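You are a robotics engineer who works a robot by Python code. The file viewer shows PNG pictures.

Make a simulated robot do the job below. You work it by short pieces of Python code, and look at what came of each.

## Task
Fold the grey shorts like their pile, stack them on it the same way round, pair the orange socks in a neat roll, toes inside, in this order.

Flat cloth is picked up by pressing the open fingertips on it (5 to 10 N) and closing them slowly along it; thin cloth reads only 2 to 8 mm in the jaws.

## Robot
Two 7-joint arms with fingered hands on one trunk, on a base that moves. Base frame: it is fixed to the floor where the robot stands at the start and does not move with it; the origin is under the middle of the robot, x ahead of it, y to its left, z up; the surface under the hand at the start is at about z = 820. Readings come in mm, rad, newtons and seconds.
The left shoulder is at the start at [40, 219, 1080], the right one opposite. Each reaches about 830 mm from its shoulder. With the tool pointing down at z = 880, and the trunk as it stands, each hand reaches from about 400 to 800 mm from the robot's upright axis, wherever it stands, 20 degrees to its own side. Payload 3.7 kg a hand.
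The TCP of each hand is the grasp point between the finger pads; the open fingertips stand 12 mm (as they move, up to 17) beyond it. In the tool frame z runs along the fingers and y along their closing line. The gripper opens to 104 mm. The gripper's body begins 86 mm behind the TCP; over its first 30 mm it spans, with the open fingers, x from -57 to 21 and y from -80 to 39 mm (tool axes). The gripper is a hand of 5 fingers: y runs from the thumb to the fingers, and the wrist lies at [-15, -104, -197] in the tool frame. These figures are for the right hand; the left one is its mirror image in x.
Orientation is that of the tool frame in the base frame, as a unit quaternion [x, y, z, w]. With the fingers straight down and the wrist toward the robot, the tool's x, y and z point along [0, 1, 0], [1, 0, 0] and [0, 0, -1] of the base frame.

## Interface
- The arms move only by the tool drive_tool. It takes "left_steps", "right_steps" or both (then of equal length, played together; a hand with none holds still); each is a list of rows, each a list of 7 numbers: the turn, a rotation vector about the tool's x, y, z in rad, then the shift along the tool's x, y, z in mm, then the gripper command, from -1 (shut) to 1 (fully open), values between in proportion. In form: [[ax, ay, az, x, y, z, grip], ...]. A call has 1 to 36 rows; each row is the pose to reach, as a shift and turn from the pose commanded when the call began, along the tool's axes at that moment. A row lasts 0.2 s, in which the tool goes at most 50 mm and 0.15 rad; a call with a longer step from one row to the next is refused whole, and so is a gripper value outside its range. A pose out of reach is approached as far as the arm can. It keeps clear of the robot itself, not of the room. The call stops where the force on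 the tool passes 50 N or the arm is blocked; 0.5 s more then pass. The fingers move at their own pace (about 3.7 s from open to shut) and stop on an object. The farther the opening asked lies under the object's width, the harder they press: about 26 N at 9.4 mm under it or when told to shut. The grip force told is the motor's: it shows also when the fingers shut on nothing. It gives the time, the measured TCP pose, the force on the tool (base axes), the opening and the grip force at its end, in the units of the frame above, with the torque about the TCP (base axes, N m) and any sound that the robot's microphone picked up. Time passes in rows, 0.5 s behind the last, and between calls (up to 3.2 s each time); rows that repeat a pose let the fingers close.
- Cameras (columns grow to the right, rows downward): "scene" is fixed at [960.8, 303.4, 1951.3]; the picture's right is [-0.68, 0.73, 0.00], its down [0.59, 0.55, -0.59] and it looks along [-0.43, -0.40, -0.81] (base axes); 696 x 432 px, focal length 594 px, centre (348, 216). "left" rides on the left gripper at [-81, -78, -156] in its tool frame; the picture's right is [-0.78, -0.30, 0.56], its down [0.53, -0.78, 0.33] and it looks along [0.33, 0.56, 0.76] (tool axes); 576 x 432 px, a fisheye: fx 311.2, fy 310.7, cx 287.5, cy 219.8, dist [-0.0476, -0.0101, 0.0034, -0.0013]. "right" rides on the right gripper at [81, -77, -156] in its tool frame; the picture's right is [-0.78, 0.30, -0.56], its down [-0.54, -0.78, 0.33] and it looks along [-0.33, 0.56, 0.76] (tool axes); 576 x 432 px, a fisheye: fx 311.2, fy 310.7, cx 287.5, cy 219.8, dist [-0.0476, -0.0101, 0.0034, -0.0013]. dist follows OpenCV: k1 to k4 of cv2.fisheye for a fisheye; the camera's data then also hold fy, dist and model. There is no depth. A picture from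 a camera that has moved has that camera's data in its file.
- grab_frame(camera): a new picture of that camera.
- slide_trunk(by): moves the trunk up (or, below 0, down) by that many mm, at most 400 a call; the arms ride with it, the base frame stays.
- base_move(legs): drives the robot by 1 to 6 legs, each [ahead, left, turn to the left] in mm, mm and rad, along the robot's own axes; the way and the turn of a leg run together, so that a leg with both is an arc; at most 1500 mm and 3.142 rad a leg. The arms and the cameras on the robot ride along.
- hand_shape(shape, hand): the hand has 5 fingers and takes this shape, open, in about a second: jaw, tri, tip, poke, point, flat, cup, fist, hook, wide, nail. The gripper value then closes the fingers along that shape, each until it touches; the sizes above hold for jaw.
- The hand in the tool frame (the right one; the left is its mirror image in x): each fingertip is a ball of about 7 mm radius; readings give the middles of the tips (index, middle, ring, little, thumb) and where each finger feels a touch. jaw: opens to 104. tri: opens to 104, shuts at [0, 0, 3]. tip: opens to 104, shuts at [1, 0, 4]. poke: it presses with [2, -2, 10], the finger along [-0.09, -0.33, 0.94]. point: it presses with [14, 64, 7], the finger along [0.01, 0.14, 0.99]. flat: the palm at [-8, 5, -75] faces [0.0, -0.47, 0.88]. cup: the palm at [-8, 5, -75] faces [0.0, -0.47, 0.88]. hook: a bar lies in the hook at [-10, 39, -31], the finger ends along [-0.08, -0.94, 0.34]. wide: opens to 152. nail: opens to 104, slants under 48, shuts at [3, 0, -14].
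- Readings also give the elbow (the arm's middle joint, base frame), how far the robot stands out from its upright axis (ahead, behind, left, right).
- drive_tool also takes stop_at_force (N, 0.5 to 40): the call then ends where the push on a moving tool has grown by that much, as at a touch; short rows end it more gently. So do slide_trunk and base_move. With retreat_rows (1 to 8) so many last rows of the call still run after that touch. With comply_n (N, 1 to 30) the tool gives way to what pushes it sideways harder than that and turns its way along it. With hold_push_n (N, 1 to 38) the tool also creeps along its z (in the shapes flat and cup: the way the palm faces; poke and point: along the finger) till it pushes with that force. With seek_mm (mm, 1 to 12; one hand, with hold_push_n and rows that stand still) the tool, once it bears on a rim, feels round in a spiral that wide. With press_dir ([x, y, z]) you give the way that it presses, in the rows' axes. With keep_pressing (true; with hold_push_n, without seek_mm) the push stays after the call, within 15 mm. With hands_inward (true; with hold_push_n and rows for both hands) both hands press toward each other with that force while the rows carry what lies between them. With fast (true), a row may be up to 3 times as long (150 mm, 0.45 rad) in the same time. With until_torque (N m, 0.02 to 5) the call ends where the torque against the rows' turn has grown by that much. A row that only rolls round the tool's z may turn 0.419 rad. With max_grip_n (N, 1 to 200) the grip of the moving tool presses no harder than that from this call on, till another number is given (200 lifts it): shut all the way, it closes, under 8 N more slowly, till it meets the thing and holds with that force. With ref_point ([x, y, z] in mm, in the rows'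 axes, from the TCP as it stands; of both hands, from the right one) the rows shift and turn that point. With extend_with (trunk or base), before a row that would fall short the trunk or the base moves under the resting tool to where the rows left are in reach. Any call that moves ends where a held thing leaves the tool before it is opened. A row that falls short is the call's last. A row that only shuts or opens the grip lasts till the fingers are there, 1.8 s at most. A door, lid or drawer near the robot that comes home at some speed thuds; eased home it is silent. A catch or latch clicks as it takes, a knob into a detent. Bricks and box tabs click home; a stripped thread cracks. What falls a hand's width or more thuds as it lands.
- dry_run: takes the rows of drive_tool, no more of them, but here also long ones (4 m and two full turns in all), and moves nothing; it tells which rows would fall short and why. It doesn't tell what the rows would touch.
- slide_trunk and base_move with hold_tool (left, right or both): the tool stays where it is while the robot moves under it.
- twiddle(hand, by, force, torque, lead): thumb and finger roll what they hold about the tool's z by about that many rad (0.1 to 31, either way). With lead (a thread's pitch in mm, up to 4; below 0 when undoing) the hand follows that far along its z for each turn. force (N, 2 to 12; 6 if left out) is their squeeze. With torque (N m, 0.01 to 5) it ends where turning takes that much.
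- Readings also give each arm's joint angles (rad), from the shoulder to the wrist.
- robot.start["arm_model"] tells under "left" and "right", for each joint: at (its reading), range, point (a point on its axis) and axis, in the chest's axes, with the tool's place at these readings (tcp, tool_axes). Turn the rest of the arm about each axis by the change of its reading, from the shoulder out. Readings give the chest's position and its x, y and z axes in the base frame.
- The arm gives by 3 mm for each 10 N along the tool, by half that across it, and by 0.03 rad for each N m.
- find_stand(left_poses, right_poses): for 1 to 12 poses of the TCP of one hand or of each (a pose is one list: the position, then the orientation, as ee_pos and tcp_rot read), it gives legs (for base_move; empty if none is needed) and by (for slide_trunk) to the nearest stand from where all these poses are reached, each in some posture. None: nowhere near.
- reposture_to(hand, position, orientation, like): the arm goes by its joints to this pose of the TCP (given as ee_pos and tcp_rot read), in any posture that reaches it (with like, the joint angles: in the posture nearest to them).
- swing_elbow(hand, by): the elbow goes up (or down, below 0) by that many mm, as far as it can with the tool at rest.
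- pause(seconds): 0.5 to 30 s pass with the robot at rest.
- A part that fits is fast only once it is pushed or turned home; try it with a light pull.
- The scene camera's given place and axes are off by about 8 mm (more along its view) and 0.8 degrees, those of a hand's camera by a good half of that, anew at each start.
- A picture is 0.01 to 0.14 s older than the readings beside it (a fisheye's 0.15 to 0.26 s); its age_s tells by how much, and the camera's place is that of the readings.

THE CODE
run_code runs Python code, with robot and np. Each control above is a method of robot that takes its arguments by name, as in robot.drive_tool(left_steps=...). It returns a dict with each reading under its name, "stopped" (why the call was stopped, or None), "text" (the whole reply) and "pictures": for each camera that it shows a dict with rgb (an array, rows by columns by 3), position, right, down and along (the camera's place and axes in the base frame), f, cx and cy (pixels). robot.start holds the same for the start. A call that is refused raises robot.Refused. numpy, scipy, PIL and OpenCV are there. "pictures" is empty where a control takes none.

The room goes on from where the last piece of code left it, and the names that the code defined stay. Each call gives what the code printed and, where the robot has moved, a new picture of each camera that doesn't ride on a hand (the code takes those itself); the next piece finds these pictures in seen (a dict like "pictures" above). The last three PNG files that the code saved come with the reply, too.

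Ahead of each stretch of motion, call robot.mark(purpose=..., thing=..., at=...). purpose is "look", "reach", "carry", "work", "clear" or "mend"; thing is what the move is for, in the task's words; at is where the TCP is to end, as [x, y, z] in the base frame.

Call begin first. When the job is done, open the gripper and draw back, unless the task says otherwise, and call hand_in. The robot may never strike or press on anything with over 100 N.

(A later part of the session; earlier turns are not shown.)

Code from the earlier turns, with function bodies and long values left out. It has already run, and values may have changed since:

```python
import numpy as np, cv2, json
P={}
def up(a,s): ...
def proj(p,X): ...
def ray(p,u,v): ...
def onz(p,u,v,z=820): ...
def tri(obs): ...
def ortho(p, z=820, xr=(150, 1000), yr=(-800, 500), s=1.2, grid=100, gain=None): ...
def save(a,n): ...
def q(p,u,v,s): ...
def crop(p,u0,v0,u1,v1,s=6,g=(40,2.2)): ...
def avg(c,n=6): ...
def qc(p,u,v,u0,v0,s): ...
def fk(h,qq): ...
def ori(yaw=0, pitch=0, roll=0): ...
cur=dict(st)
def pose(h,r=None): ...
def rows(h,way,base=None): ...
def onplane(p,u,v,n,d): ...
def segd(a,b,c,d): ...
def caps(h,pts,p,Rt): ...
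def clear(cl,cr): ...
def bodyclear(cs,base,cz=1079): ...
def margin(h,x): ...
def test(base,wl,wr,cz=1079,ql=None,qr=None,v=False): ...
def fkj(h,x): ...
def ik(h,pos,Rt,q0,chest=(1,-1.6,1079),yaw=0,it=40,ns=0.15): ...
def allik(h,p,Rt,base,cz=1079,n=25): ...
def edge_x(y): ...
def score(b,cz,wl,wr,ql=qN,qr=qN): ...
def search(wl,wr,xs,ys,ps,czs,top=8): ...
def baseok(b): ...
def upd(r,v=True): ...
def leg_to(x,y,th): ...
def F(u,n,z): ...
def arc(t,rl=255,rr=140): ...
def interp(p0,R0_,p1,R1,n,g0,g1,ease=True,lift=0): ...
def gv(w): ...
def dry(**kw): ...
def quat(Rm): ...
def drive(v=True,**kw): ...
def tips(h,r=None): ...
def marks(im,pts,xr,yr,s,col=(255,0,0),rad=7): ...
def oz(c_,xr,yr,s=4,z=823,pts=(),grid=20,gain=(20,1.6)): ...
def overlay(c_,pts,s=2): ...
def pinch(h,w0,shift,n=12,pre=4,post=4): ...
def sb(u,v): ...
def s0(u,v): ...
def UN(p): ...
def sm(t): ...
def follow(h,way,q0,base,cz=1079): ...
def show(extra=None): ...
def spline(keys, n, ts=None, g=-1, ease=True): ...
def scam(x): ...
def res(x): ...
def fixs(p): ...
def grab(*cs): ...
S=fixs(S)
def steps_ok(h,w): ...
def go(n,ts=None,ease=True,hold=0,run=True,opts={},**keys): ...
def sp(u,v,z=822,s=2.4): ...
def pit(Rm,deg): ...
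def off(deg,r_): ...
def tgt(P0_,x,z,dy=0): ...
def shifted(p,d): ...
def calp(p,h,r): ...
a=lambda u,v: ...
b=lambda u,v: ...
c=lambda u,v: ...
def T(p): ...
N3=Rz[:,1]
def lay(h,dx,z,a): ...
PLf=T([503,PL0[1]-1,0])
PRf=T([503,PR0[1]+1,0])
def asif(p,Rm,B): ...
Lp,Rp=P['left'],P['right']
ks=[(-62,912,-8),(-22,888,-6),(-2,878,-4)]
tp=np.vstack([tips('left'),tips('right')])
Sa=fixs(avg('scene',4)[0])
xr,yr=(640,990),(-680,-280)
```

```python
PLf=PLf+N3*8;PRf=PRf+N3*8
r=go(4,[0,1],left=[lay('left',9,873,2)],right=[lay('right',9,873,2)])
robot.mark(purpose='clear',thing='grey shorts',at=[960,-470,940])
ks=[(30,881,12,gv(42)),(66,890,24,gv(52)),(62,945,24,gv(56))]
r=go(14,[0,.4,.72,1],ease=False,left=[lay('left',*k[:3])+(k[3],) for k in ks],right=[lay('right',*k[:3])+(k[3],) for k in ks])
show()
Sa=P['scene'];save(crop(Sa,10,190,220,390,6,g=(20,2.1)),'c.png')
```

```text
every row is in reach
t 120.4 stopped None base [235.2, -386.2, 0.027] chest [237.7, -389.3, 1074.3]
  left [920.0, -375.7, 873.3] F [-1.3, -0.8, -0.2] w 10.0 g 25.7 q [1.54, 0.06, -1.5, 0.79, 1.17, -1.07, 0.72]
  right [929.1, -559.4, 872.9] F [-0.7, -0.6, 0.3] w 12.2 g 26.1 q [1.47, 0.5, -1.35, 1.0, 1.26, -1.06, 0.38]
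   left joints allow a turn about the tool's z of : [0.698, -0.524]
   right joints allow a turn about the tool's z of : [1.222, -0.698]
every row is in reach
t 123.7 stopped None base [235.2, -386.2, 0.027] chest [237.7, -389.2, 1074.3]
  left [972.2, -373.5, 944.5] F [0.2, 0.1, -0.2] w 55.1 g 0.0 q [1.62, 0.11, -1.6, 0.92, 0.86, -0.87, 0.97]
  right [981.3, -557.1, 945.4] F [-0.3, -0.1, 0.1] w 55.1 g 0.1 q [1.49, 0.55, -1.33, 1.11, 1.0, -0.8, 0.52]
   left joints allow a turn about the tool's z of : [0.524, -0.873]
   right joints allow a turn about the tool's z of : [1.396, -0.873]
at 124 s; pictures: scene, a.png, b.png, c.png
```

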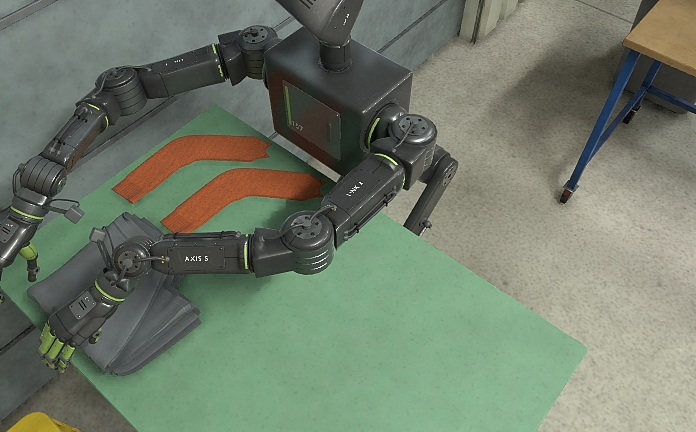

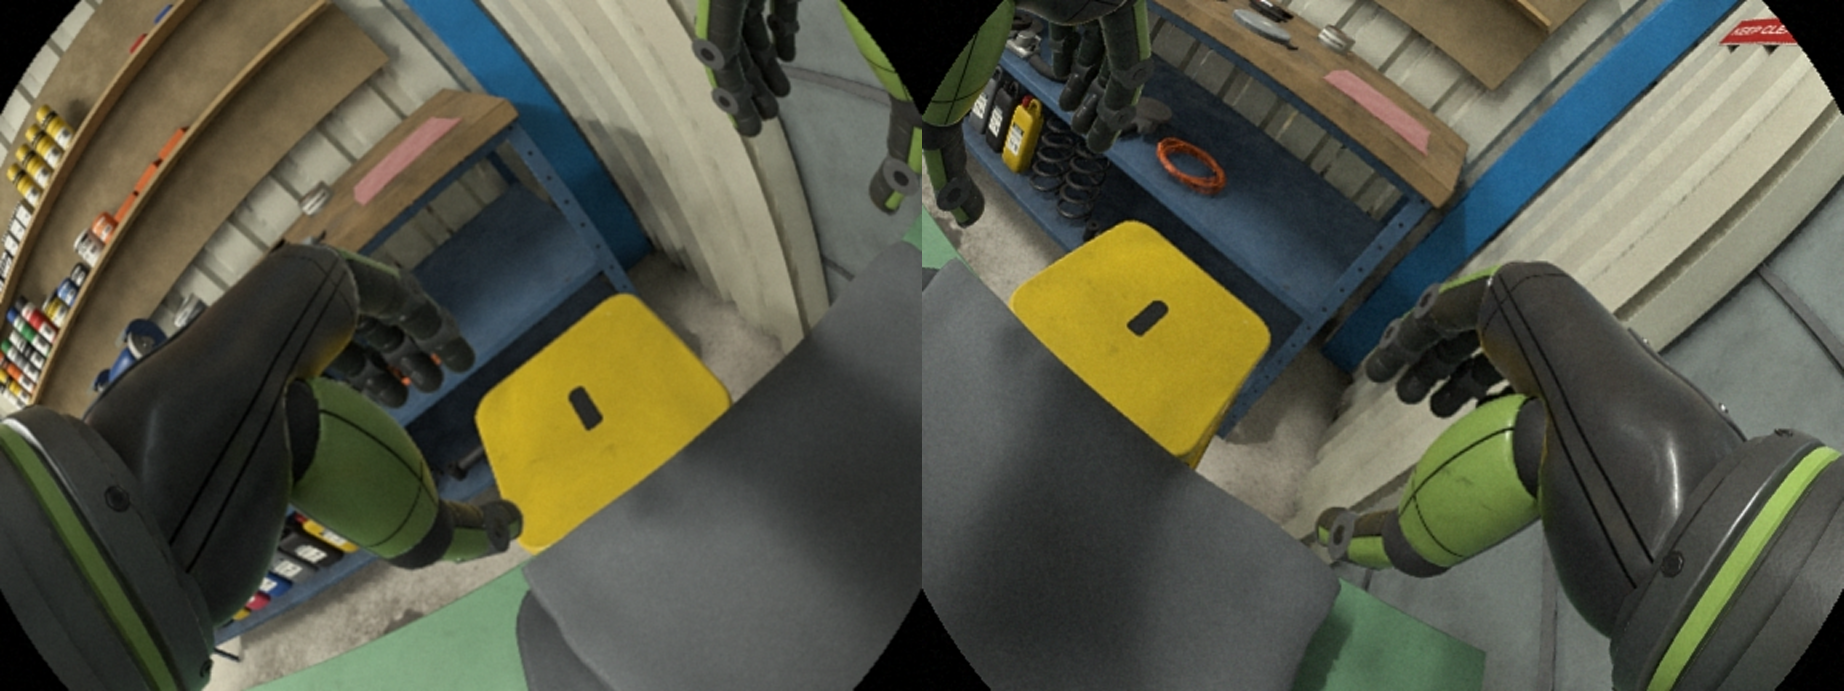

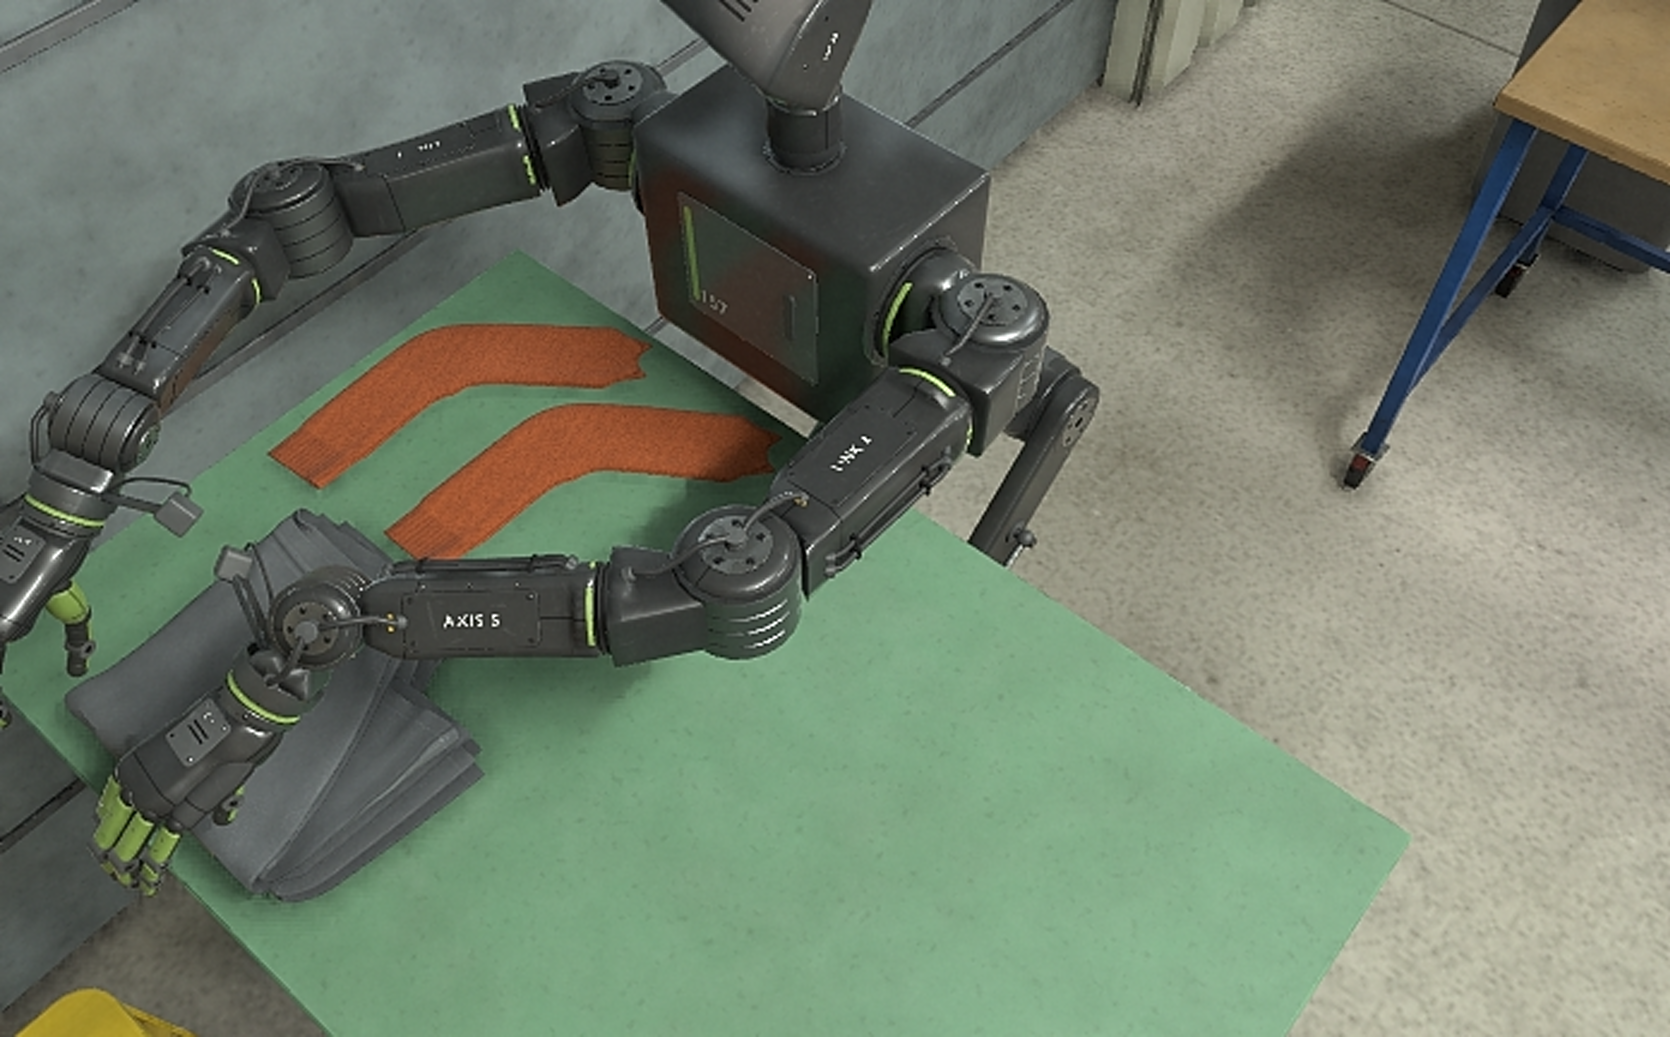

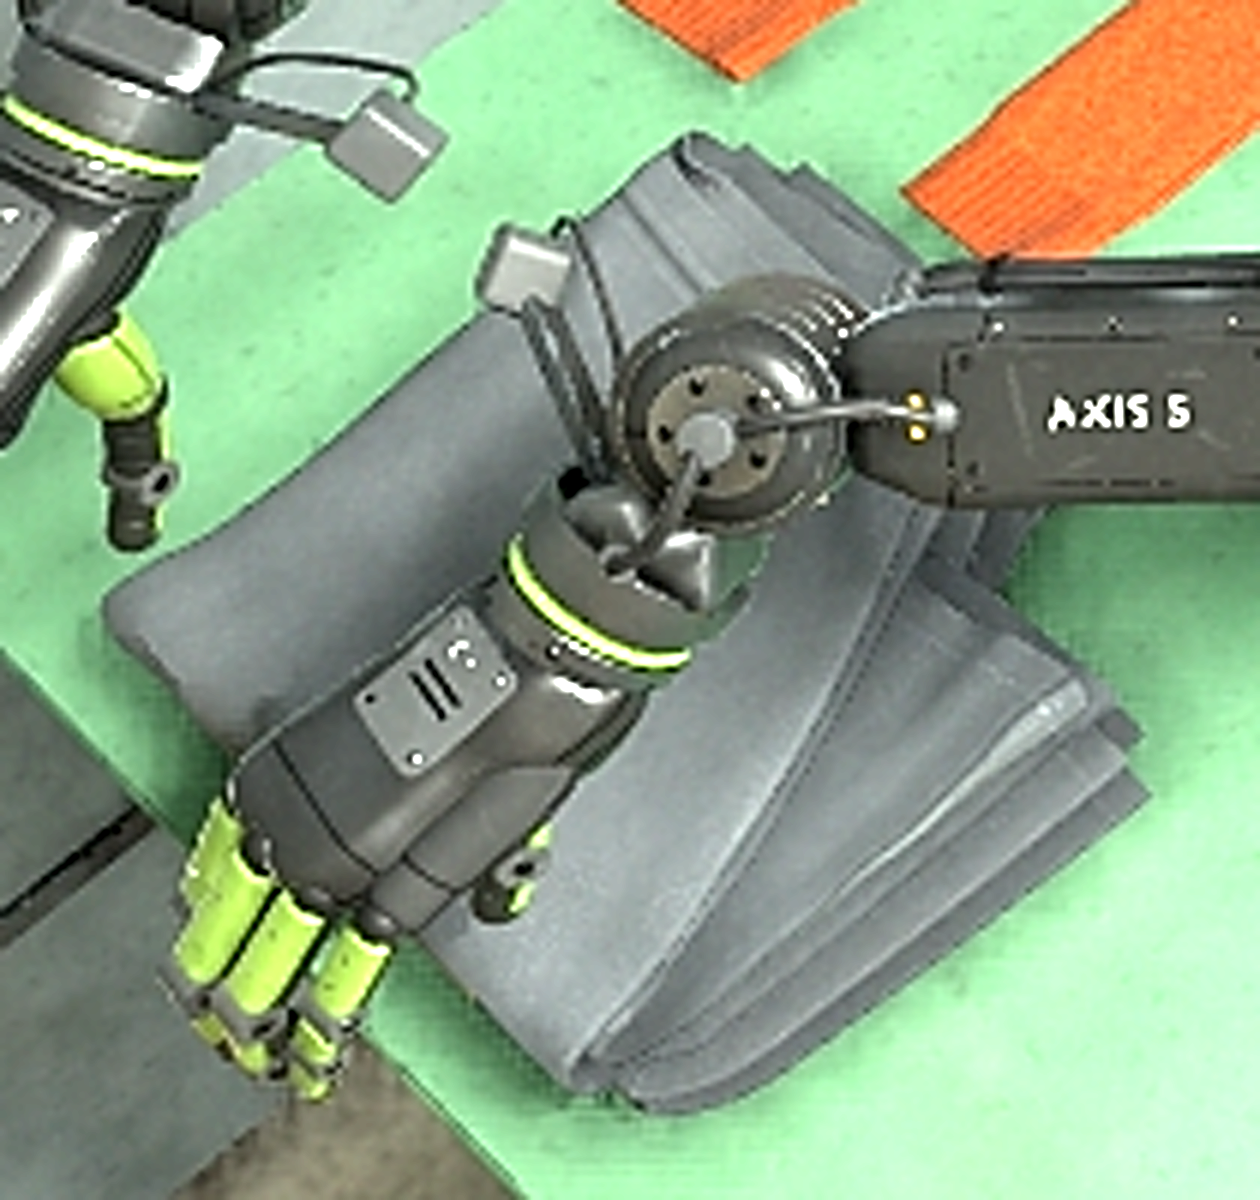

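```python
save(oz(S,(280,720),(-800,-300),s=3,z=823,grid=20,gain=(0,1.2)),'c.png')
qL=np.array(cur['left_joint angles']);qR=np.array(cur['right_joint angles'])
wl=[((362,-595,832),ori(-48)),((355,-395,840),ori(-52))];wr=[((655,-700,832),ori(4)),((645,-532,840),ori(1))]
for base in[(-40,-480,0),(-40,-430,-.15),(0,-430,-.2),(-20,-380,-.3),(20,-350,-.35),(-60,-400,-.2)]:
    print(base);test(base,wl,wr,v=True)
```

```text
(-40, -480, 0)
[  0.     0.     0.6    0.93 122.21 170.28] [ 1.54  0.2  -1.7   1.88  0.95 -1.06  1.03] [ 1.4   0.53 -1.4   1.03  1.1  -0.98  0.51] [ 319. -216. 1066.] [ 284. -842. 1035.]
[  0.     0.     0.28   0.59 139.91 163.77] [ 1.62  0.89 -1.79  2.23  1.13 -0.85  0.6 ] [ 1.44  0.19 -1.46  0.97  0.94 -1.11  0.87] [ 220.  -26. 1085.] [ 317. -739. 1041.]
(-40, -430, -0.15)
[  0.     0.     0.6    0.66  86.74 191.23] [ 1.53  0.2  -1.7   1.86  0.91 -1.13  1.14] [ 1.42  0.3  -1.38  0.7   1.25 -0.92  0.21] [ 354. -220. 1064.] [ 263. -771. 1038.]
[  0.     0.     0.2    0.44 139.91 153.73] [ 1.6   0.91 -1.77  2.31  0.99 -0.95  0.84] [ 1.46  0.04 -1.49  0.77  1.06 -1.01  0.68] [ 281.  -14. 1080.] [ 285. -692. 1047.]
(0, -430, -0.2)
[  0.     0.     0.51   0.79 103.28 157.47] [ 1.53  0.22 -1.7   2.01  0.85 -1.24  1.3 ] [ 1.4   0.39 -1.41  0.97  1.17 -0.95  0.37] [ 404. -234. 1063.] [ 272. -810. 1034.]
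[  0.     0.     0.02   0.5  139.91 109.81] [ 1.6   0.97 -1.8   2.49  0.88 -1.03  1.01] [ 1.44  0.1  -1.48  1.02  0.97 -1.09  0.81] [ 328.  -14. 1080.] [ 307. -726. 1042.]
(-20, -380, -0.3)
[  0.     0.     0.6    0.29  26.23 199.43] [ 1.53  0.2  -1.69  1.87  0.87 -1.23  1.29] [ 1.45  0.06 -1.33  0.33  1.4  -0.89 -0.14] [ 401. -233. 1063.] [ 260. -691. 1046.]
[  0.     0.     0.08   0.35 138.58 133.22] [ 1.58  0.9  -1.77  2.43  0.86 -1.1   1.11] [ 1.47 -0.05 -1.52  0.71  1.16 -0.96  0.54] [ 361.  -19. 1077.] [ 269. -659. 1051.]
(20, -350, -0.35)
[  0.     0.     0.51   0.64  42.46 173.01] [ 1.52  0.11 -1.69  1.88  0.84 -1.32  1.41] [ 1.42  0.24 -1.37  0.69  1.34 -0.91  0.02] [ 441. -250. 1061.] [ 258. -728. 1037.]
[  9.5    0.     0.02   0.49 139.91 101.92] [ 1.55  0.76 -1.75  2.49  0.8  -1.26  1.31] [ 1.46  0.09 -1.52  0.99  1.09 -1.    0.64] [ 436.  -46. 1071.] [ 281. -685. 1046.]
(-60, -400, -0.2)
[  0.    31.56   0.58   0.02   8.31 216.84] [ 1.53  0.18 -1.69  1.75  0.93 -1.11  1.11] [ 1.48 -0.03 -1.31  0.05  1.49 -0.85 -0.3 ] [ 344. -219. 1063.] [ 255. -655. 1057.]
[  0.     5.14   0.26   0.02 112.27 174.57] [ 1.58  0.86 -1.75  2.25  0.99 -0.97  0.87] [ 1.49 -0.29 -1.47  0.05  1.34 -0.87  0.17] [ 290.  -13. 1078.] [ 253. -572. 1060.]
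at 124 s; pictures: c.png
```

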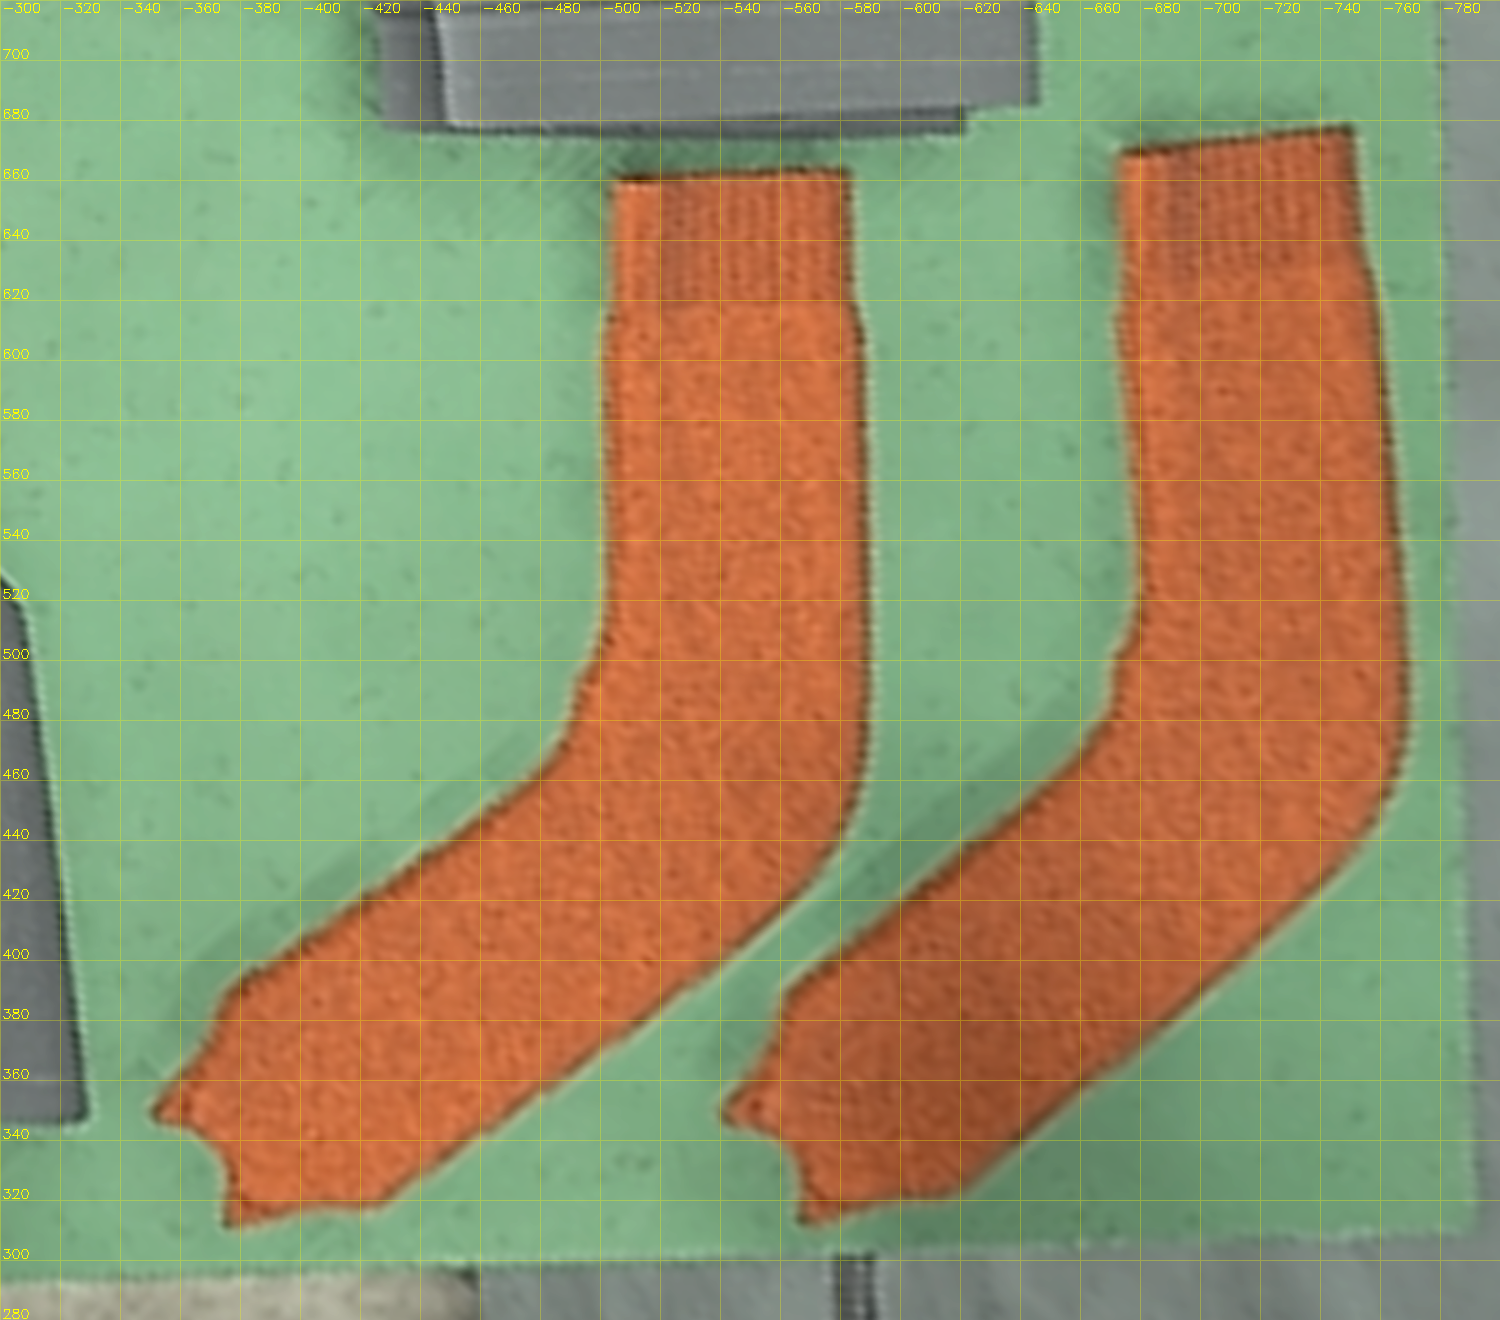

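```python
robot.mark(purpose='reach',thing='orange socks',at=[352,-583,832])
r=upd(robot.base_move(legs=[leg_to(-30,-455,-.04)]))
grab();Lpile,Rpile=P['left'],P['right']
print(cur['right_elbow'],cur['stands out'])
save(np.hstack([up(P['left']['rgb'],1.6),up(P['right']['rgb'],1.6)]),'a.png')
Sa=fixs(avg('scene',4)[0])
save(crop(Sa,10,190,220,390,6,g=(20,2.1)),'b.png')
xr,yr=(640,1000),(-680,-280)
save(np.hstack([oz(Sa,xr,yr,s=2.3,z=865,grid=50,gain=(30,2.2)),oz(S,xr,yr,s=2.3,z=848,grid=50,gain=(30,2.2))]),'c.png')
```

```text
t 126.2 stopped None base [-25.4, -460.8, -0.046] chest [-24.7, -456.9, 1074.4]
  left [709.0, -494.0, 944.6] F [0.0, 0.0, -0.2] w 55.1 g 0.1 q [1.62, 0.11, -1.6, 0.93, 0.85, -0.86, 0.98]
  right [704.6, -677.7, 945.1] F [-0.2, 0.0, 0.0] w 55.1 g 0.0 q [1.49, 0.55, -1.33, 1.11, 1.0, -0.79, 0.52]
[275.0, -836.9, 1056.9] [800.0, 390.0, 300.0, 440.0]
at 126 s; pictures: scene, a.png, b.png, c.png
```

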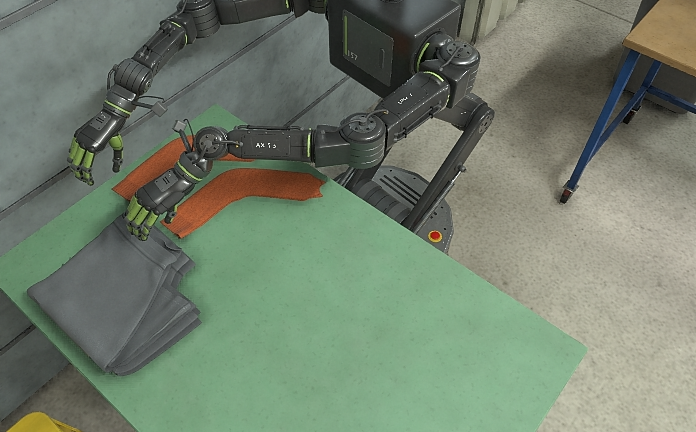

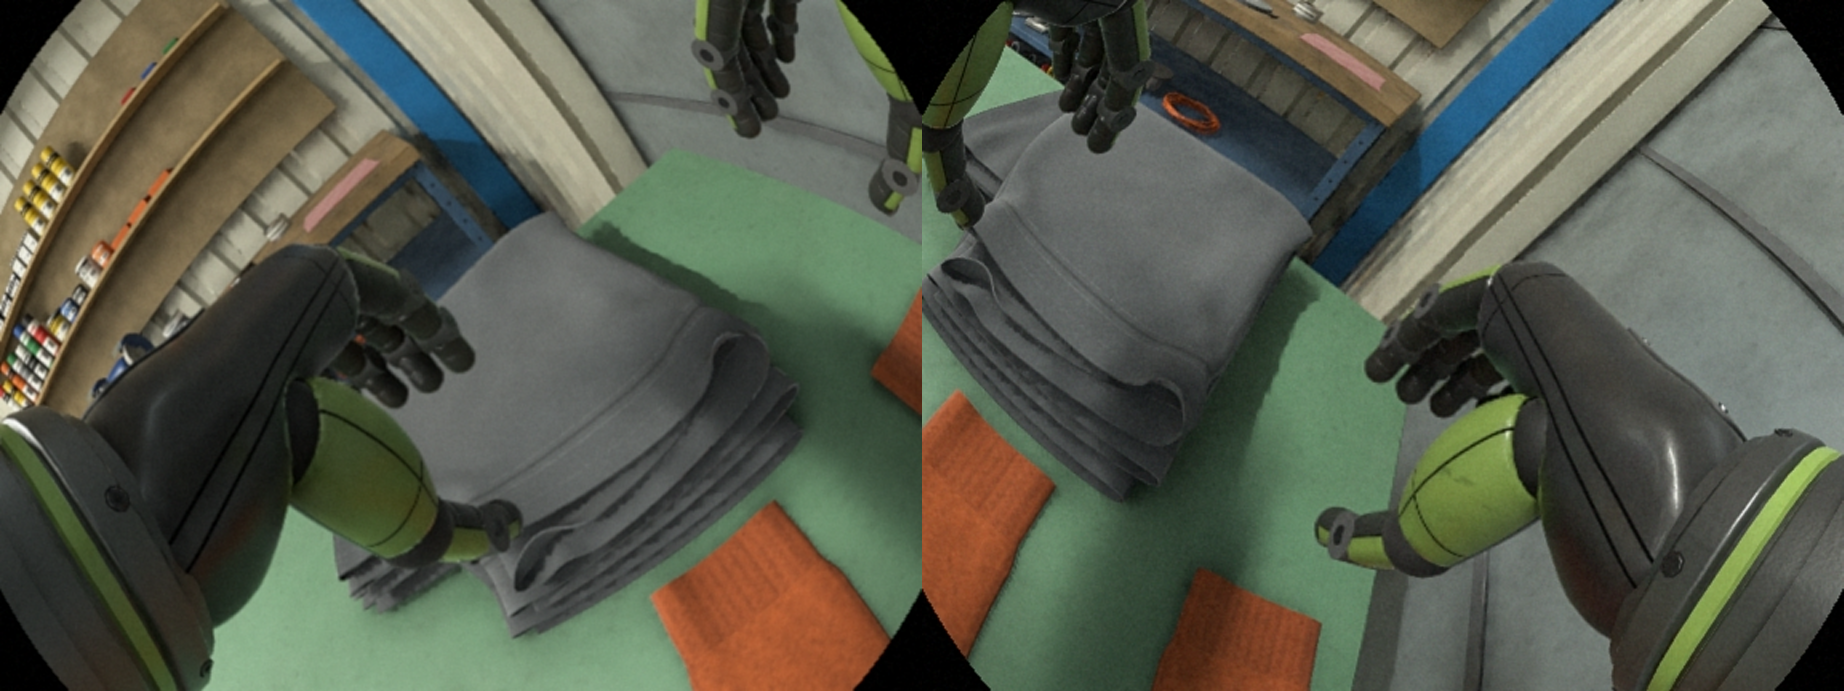

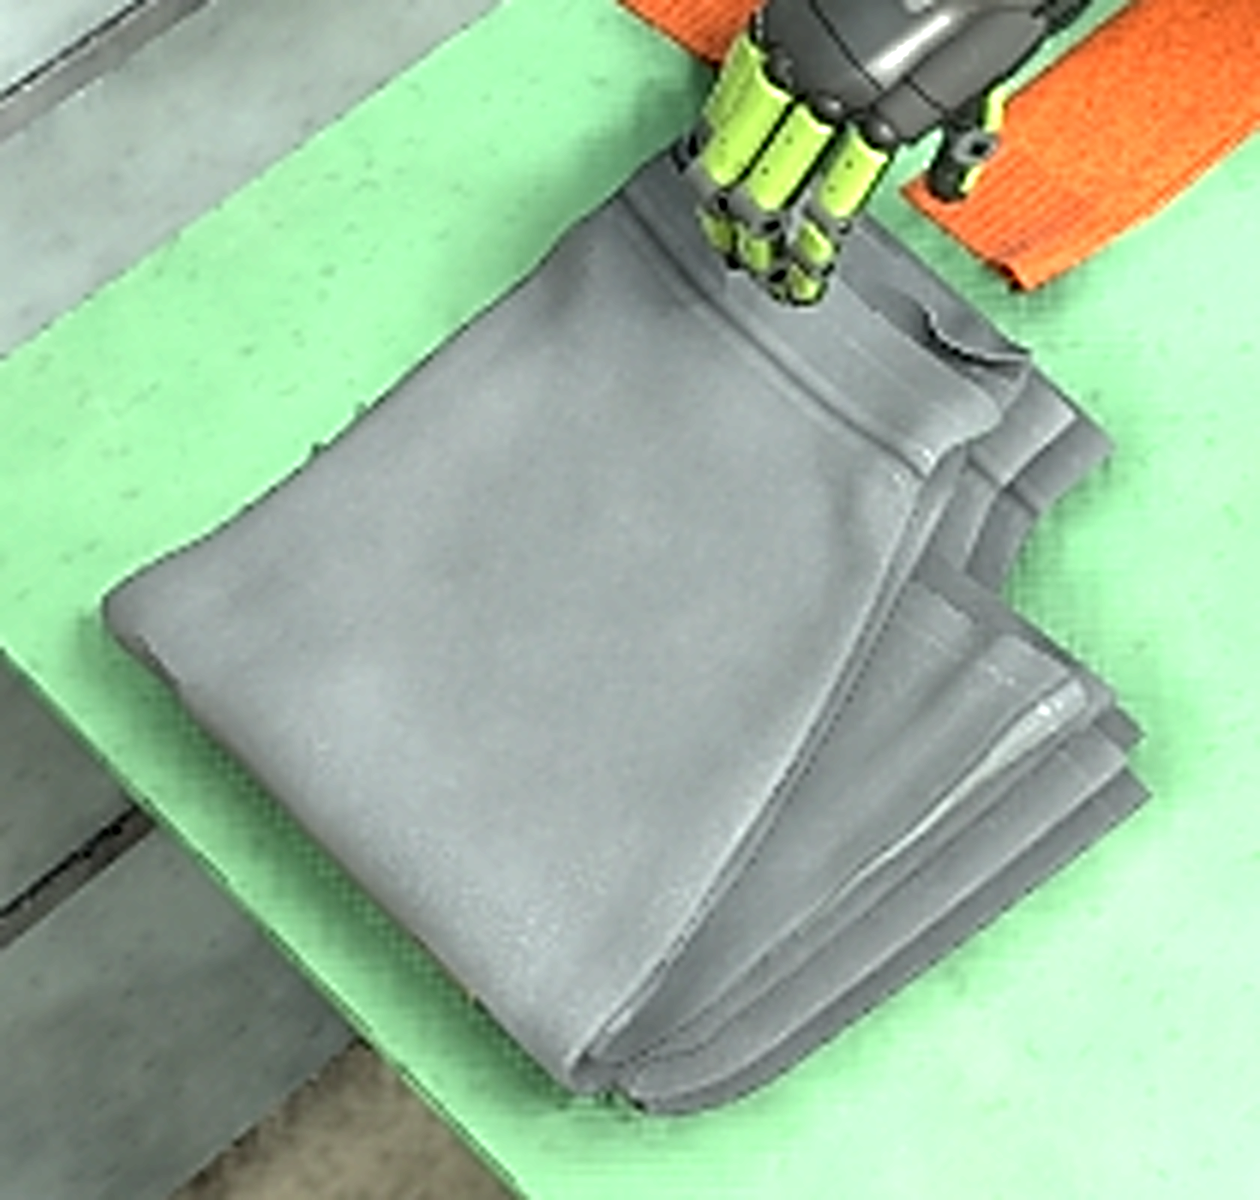

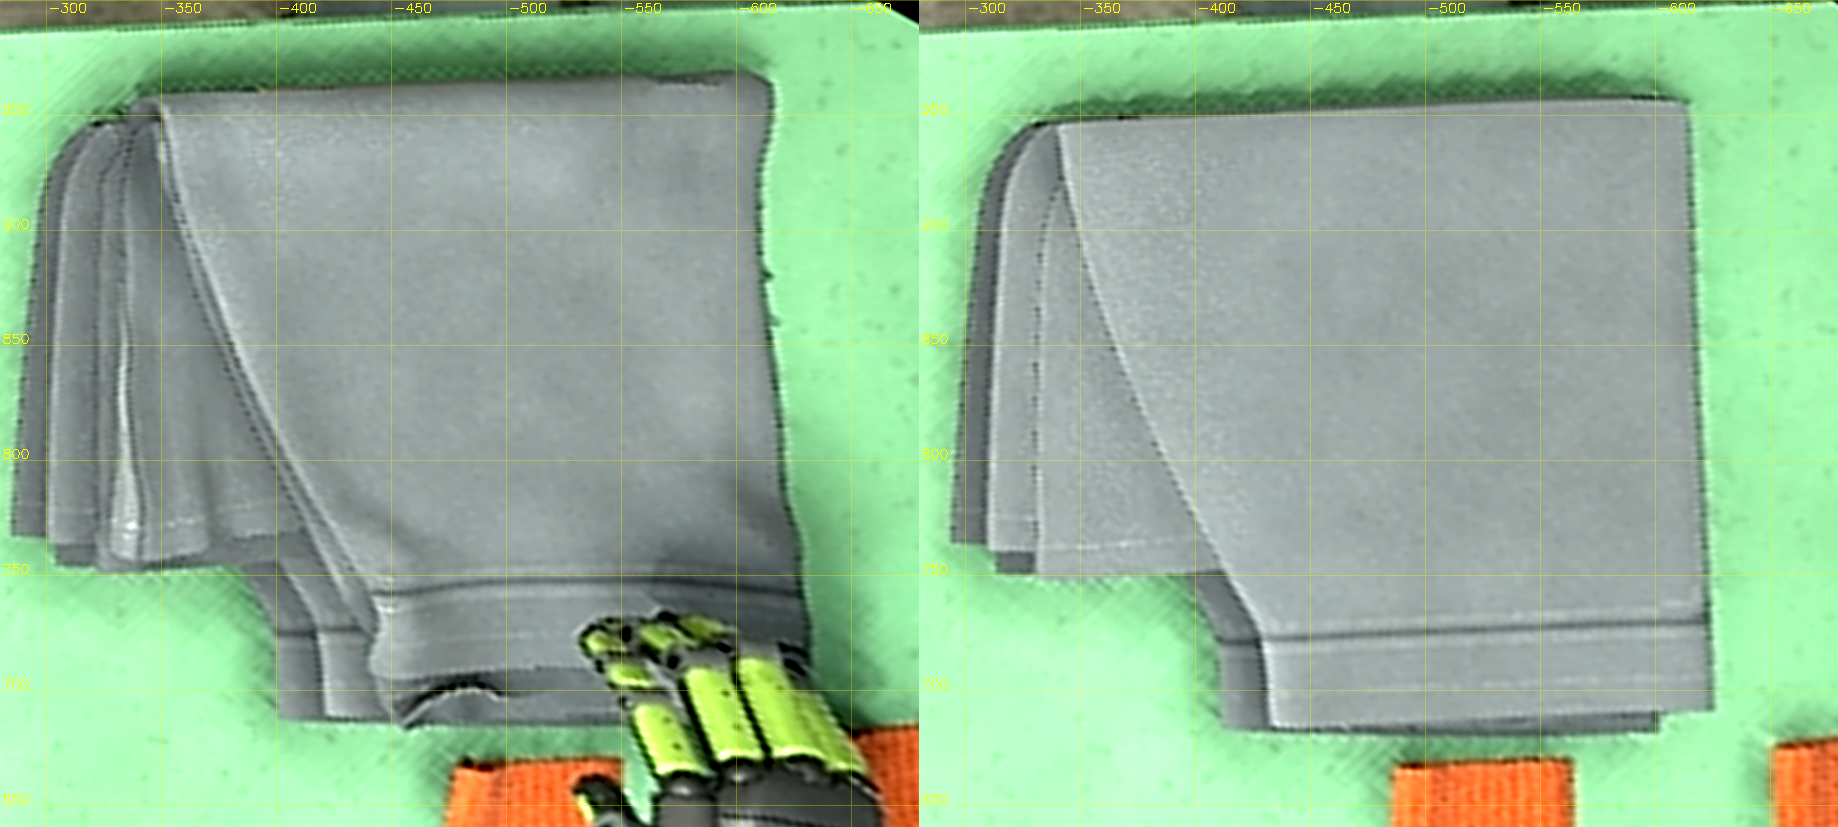

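```python
RLs=ori(-52,0,0);RRs=ori(3,0,0)
r=go(16,[0,.6,1],left=[((470,-545,925),ori(-32,8,0),gv(46)),((352,-581,868),RLs,gv(44))],right=[((665,-700,915),ori(5,8,0),gv(46)),((653,-707,868),RRs,gv(44))])
show()
tp=np.vstack([tips('left'),tips('right')])
save(np.hstack([oz('left',(290,470),(-690,-500),s=4,z=824,pts=tp,gain=(0,1.3)),oz('right',(540,720),(-790,-600),s=4,z=824,pts=tp,gain=(0,1.3))]),'c.png');print(cur['right_elbow'])
```

```text
every row is in reach
t 129.9 stopped None base [-25.4, -460.9, -0.046] chest [-25.5, -456.9, 1074.1]
  left [350.8, -580.8, 868.5] F [0.0, -0.2, -0.2] w 45.4 g 0.1 q [1.62, 0.24, -1.65, 1.97, 1.05, -1.1, 1.02]
  right [653.7, -706.4, 868.0] F [0.4, -0.1, -0.3] w 44.8 g 0.1 q [1.47, 0.54, -1.38, 1.05, 1.15, -1.05, 0.46]
   left joints allow a turn about the tool's z of : [2.967, -2.269]
   right joints allow a turn about the tool's z of : [1.222, -0.698]
[275.0, -836.1, 1048.9]
at 130 s; pictures: scene, a.png, b.png, c.png
```

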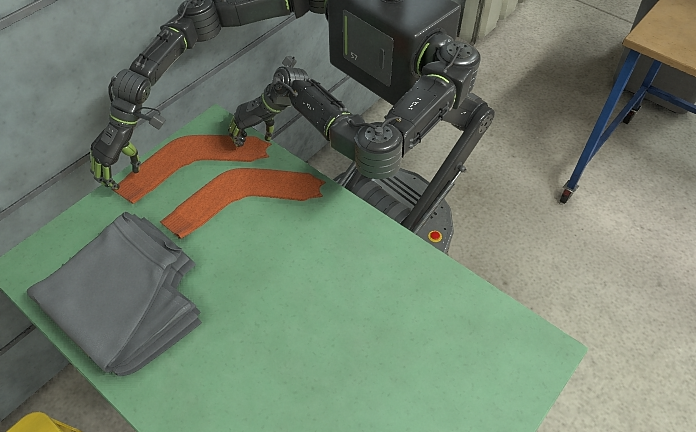

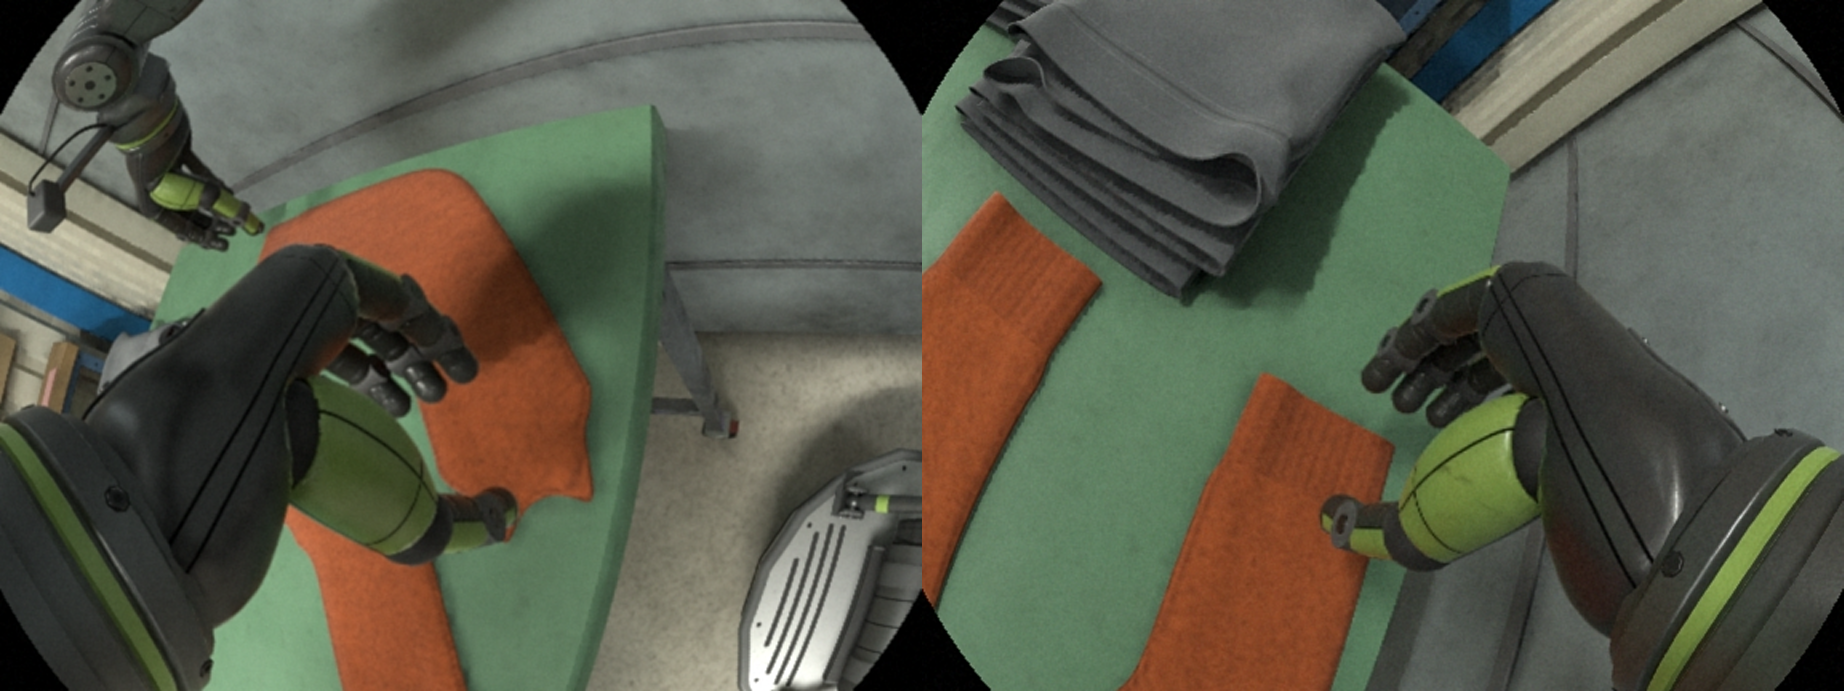

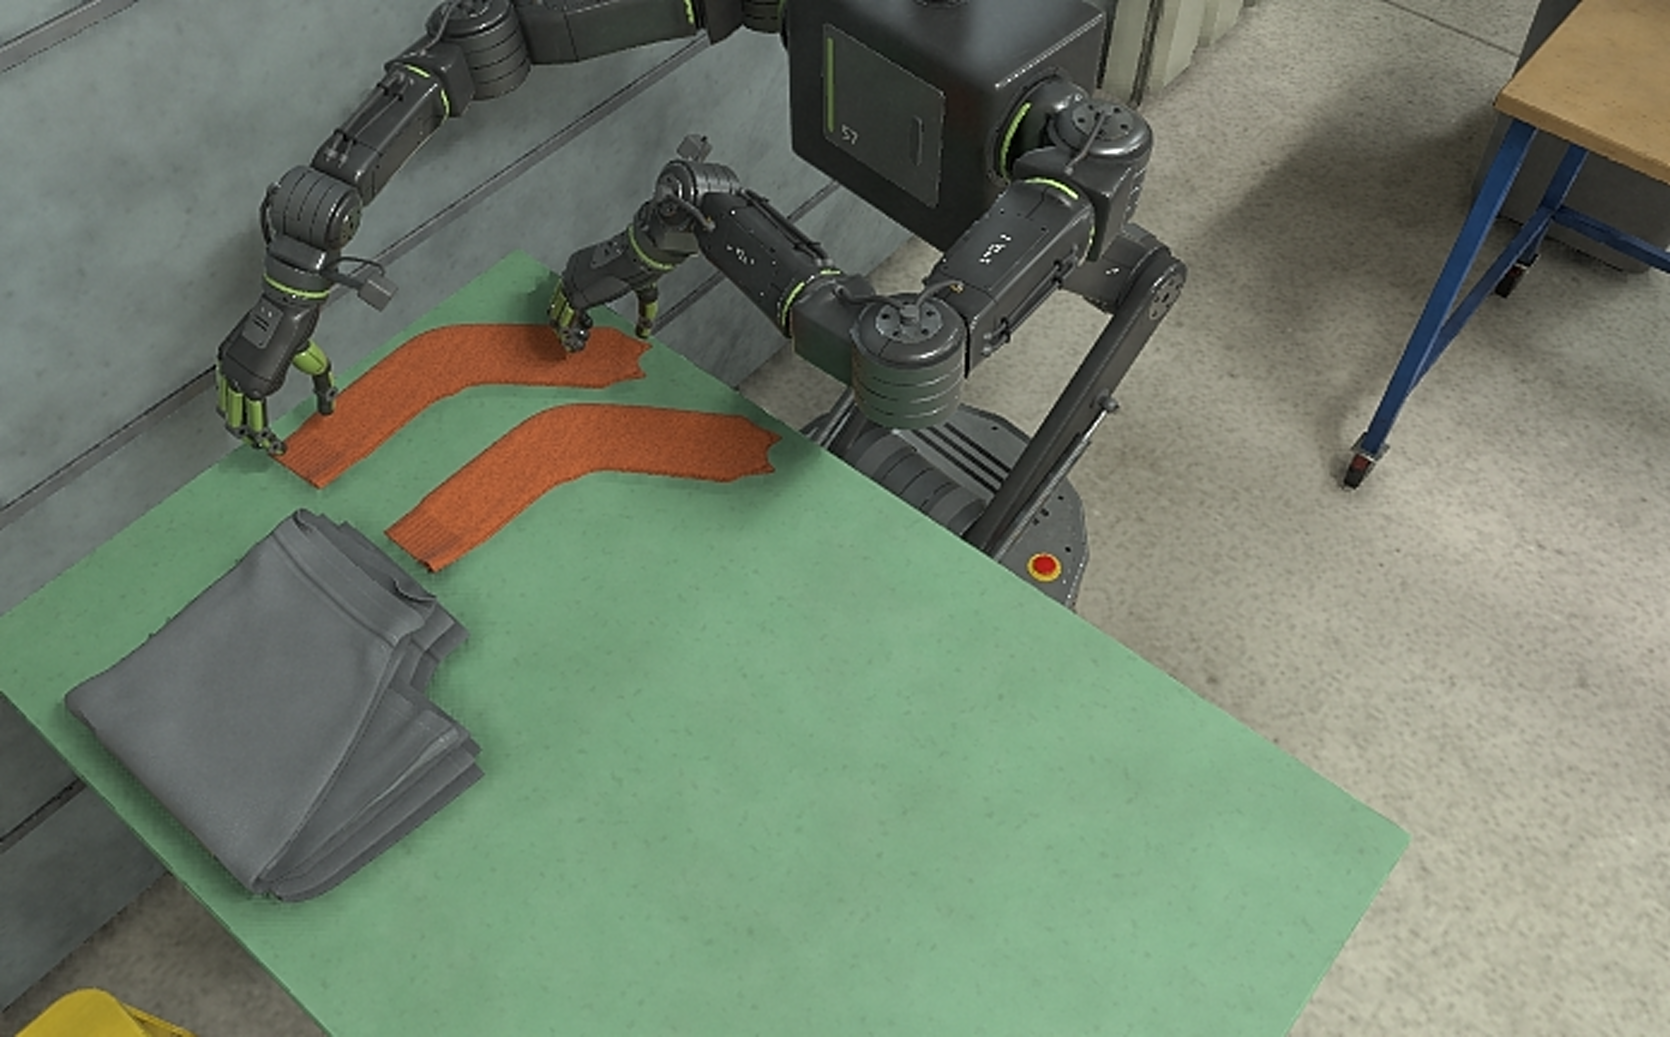

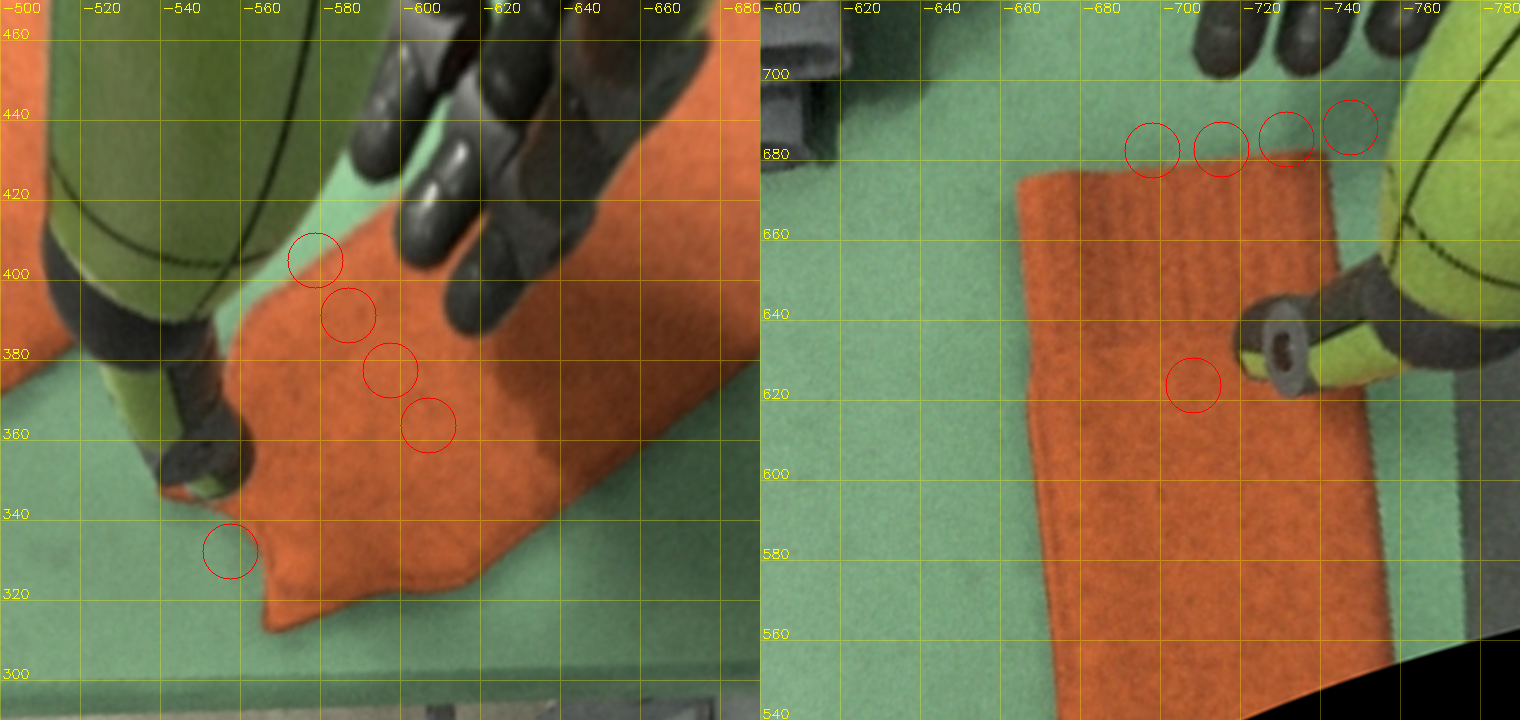

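```python
def omask(im):
    a=im.astype(int); return ((a[...,0]-a[...,1]>25)&(a[...,0]-a[...,2]>40))
def outline(p,z=824,xr=(250,750),yr=(-820,-250),s=2):
    m=omask(ortho(p,z=z,xr=xr,yr=yr,s=s,grid=0)).astype(np.uint8)
    m=cv2.morphologyEx(m,cv2.MORPH_OPEN,np.ones((3,3),np.uint8))
    cs,_=cv2.findContours(m,cv2.RETR_EXTERNAL,cv2.CHAIN_APPROX_NONE)
    return [np.c_[xr[1]-c[:,0,1]/s,yr[1]-c[:,0,0]/s] for c in sorted(cs,key=lambda c:-cv2.contourArea(c)) if cv2.contourArea(c)>500]
from scipy.spatial import cKDTree
def icp(Bp,Ap,t0):
    Rm=np.eye(2);t=np.array(t0,float);tr=cKDTree(Ap)
    for _ in range(60):
        X=Bp@Rm.T+t;d,i=tr.query(X);k=d<max(6,np.percentile(d,85));Y=Ap[i[k]];Xs=Bp[k]
        H=(Xs-Xs.mean(0)).T@(Y-Y.mean(0));u_,_,vt=np.linalg.svd(H);Rm=vt.T@u_.T;t=Y.mean(0)-Rm@Xs.mean(0)
    return Rm,t,d.mean()
oB=min(outline(S),key=lambda o:o[:,1].mean());oA=max(outline(P['scene'])[:2],key=lambda o:o[:,1].mean())
Rs,ts_,e=icp(oB,oA,(-5,180));print(np.degrees(np.arctan2(Rs[1,0],Rs[0,0])),e,Rs@[337,-562]+ts_,Rs@[674,-712]+ts_)
r=go(4,left=[((352,-582,838),RLs)],right=[((657,-699,838),RRs)])
dl=np.array([np.cos(np.radians(-52)),np.sin(np.radians(-52)),0])
r=drive(left=pinch('left',44,dl*20,n=11),right=pinch('right',44,(-20,-1,0),n=11),hold_push_n=6);G={'left':-1,'right':-1}
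grab()
save(np.hstack([crop(P['left'],200,80,480,380,3,g=(0,1.4)),crop(P['right'],96,130,376,430,3,g=(0,1.4))]),'a.png')
save(crop(P['scene'],80,90,350,270,6,g=(0,1.4)),'c.png')
```

```text
-4.361297488734984 0.8930328799546349 [ 336.18479894 -370.14627705] [ 660.80213673 -545.3392678 ]
every row is in reach
t 131.2 stopped None base [-25.4, -460.9, -0.046] chest [-25.5, -457.0, 1074.1]
  left [352.8, -582.3, 837.8] F [0.0, 0.0, 0.0] w 45.4 g 0.0 q [1.56, 0.22, -1.69, 1.95, 0.97, -1.08, 1.04]
  right [656.1, -699.5, 837.9] F [0.2, -0.3, -0.2] w 44.8 g 0.0 q [1.42, 0.52, -1.39, 1.03, 1.12, -1.0, 0.49]
   left joints allow a turn about the tool's z of : [2.967, -2.269]
   right joints allow a turn about the tool's z of : [1.222, -0.698]
t 135.0 stopped stopped in row 17 (left hand): the held thing left the tool; the commanded pose is now the measured one base [-25.4, -460.9, -0.046] chest [-26.7, -456.6, 1074.2]
  left [365.4, -597.6, 832.2] F [0.1, -0.6, 6.3] w 0.0 g 0.0 q [1.54, 0.18, -1.69, 1.87, 0.97, -1.05, 1.0]
  right [637.7, -699.8, 828.9] F [0.1, 0.2, 1.8] w 5.1 g 26.5 q [1.39, 0.58, -1.39, 1.16, 1.07, -1.0, 0.56]
   left_mean force : [0.14, 1.5, 6.91]
   right_mean force : [1.52, -1.41, 6.75]
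   right_touch : [[9.6, 10.5, 11.7], None, None, None, None]
   left joints allow a turn about the tool's z of : [2.443, -2.094]
   right joints allow a turn about the tool's z of : [1.396, -0.873]
   stopped in row 17 (left hand) : the held thing left the tool; the commanded pose is now the measured one
at 135 s; pictures: scene, a.png, c.png
```

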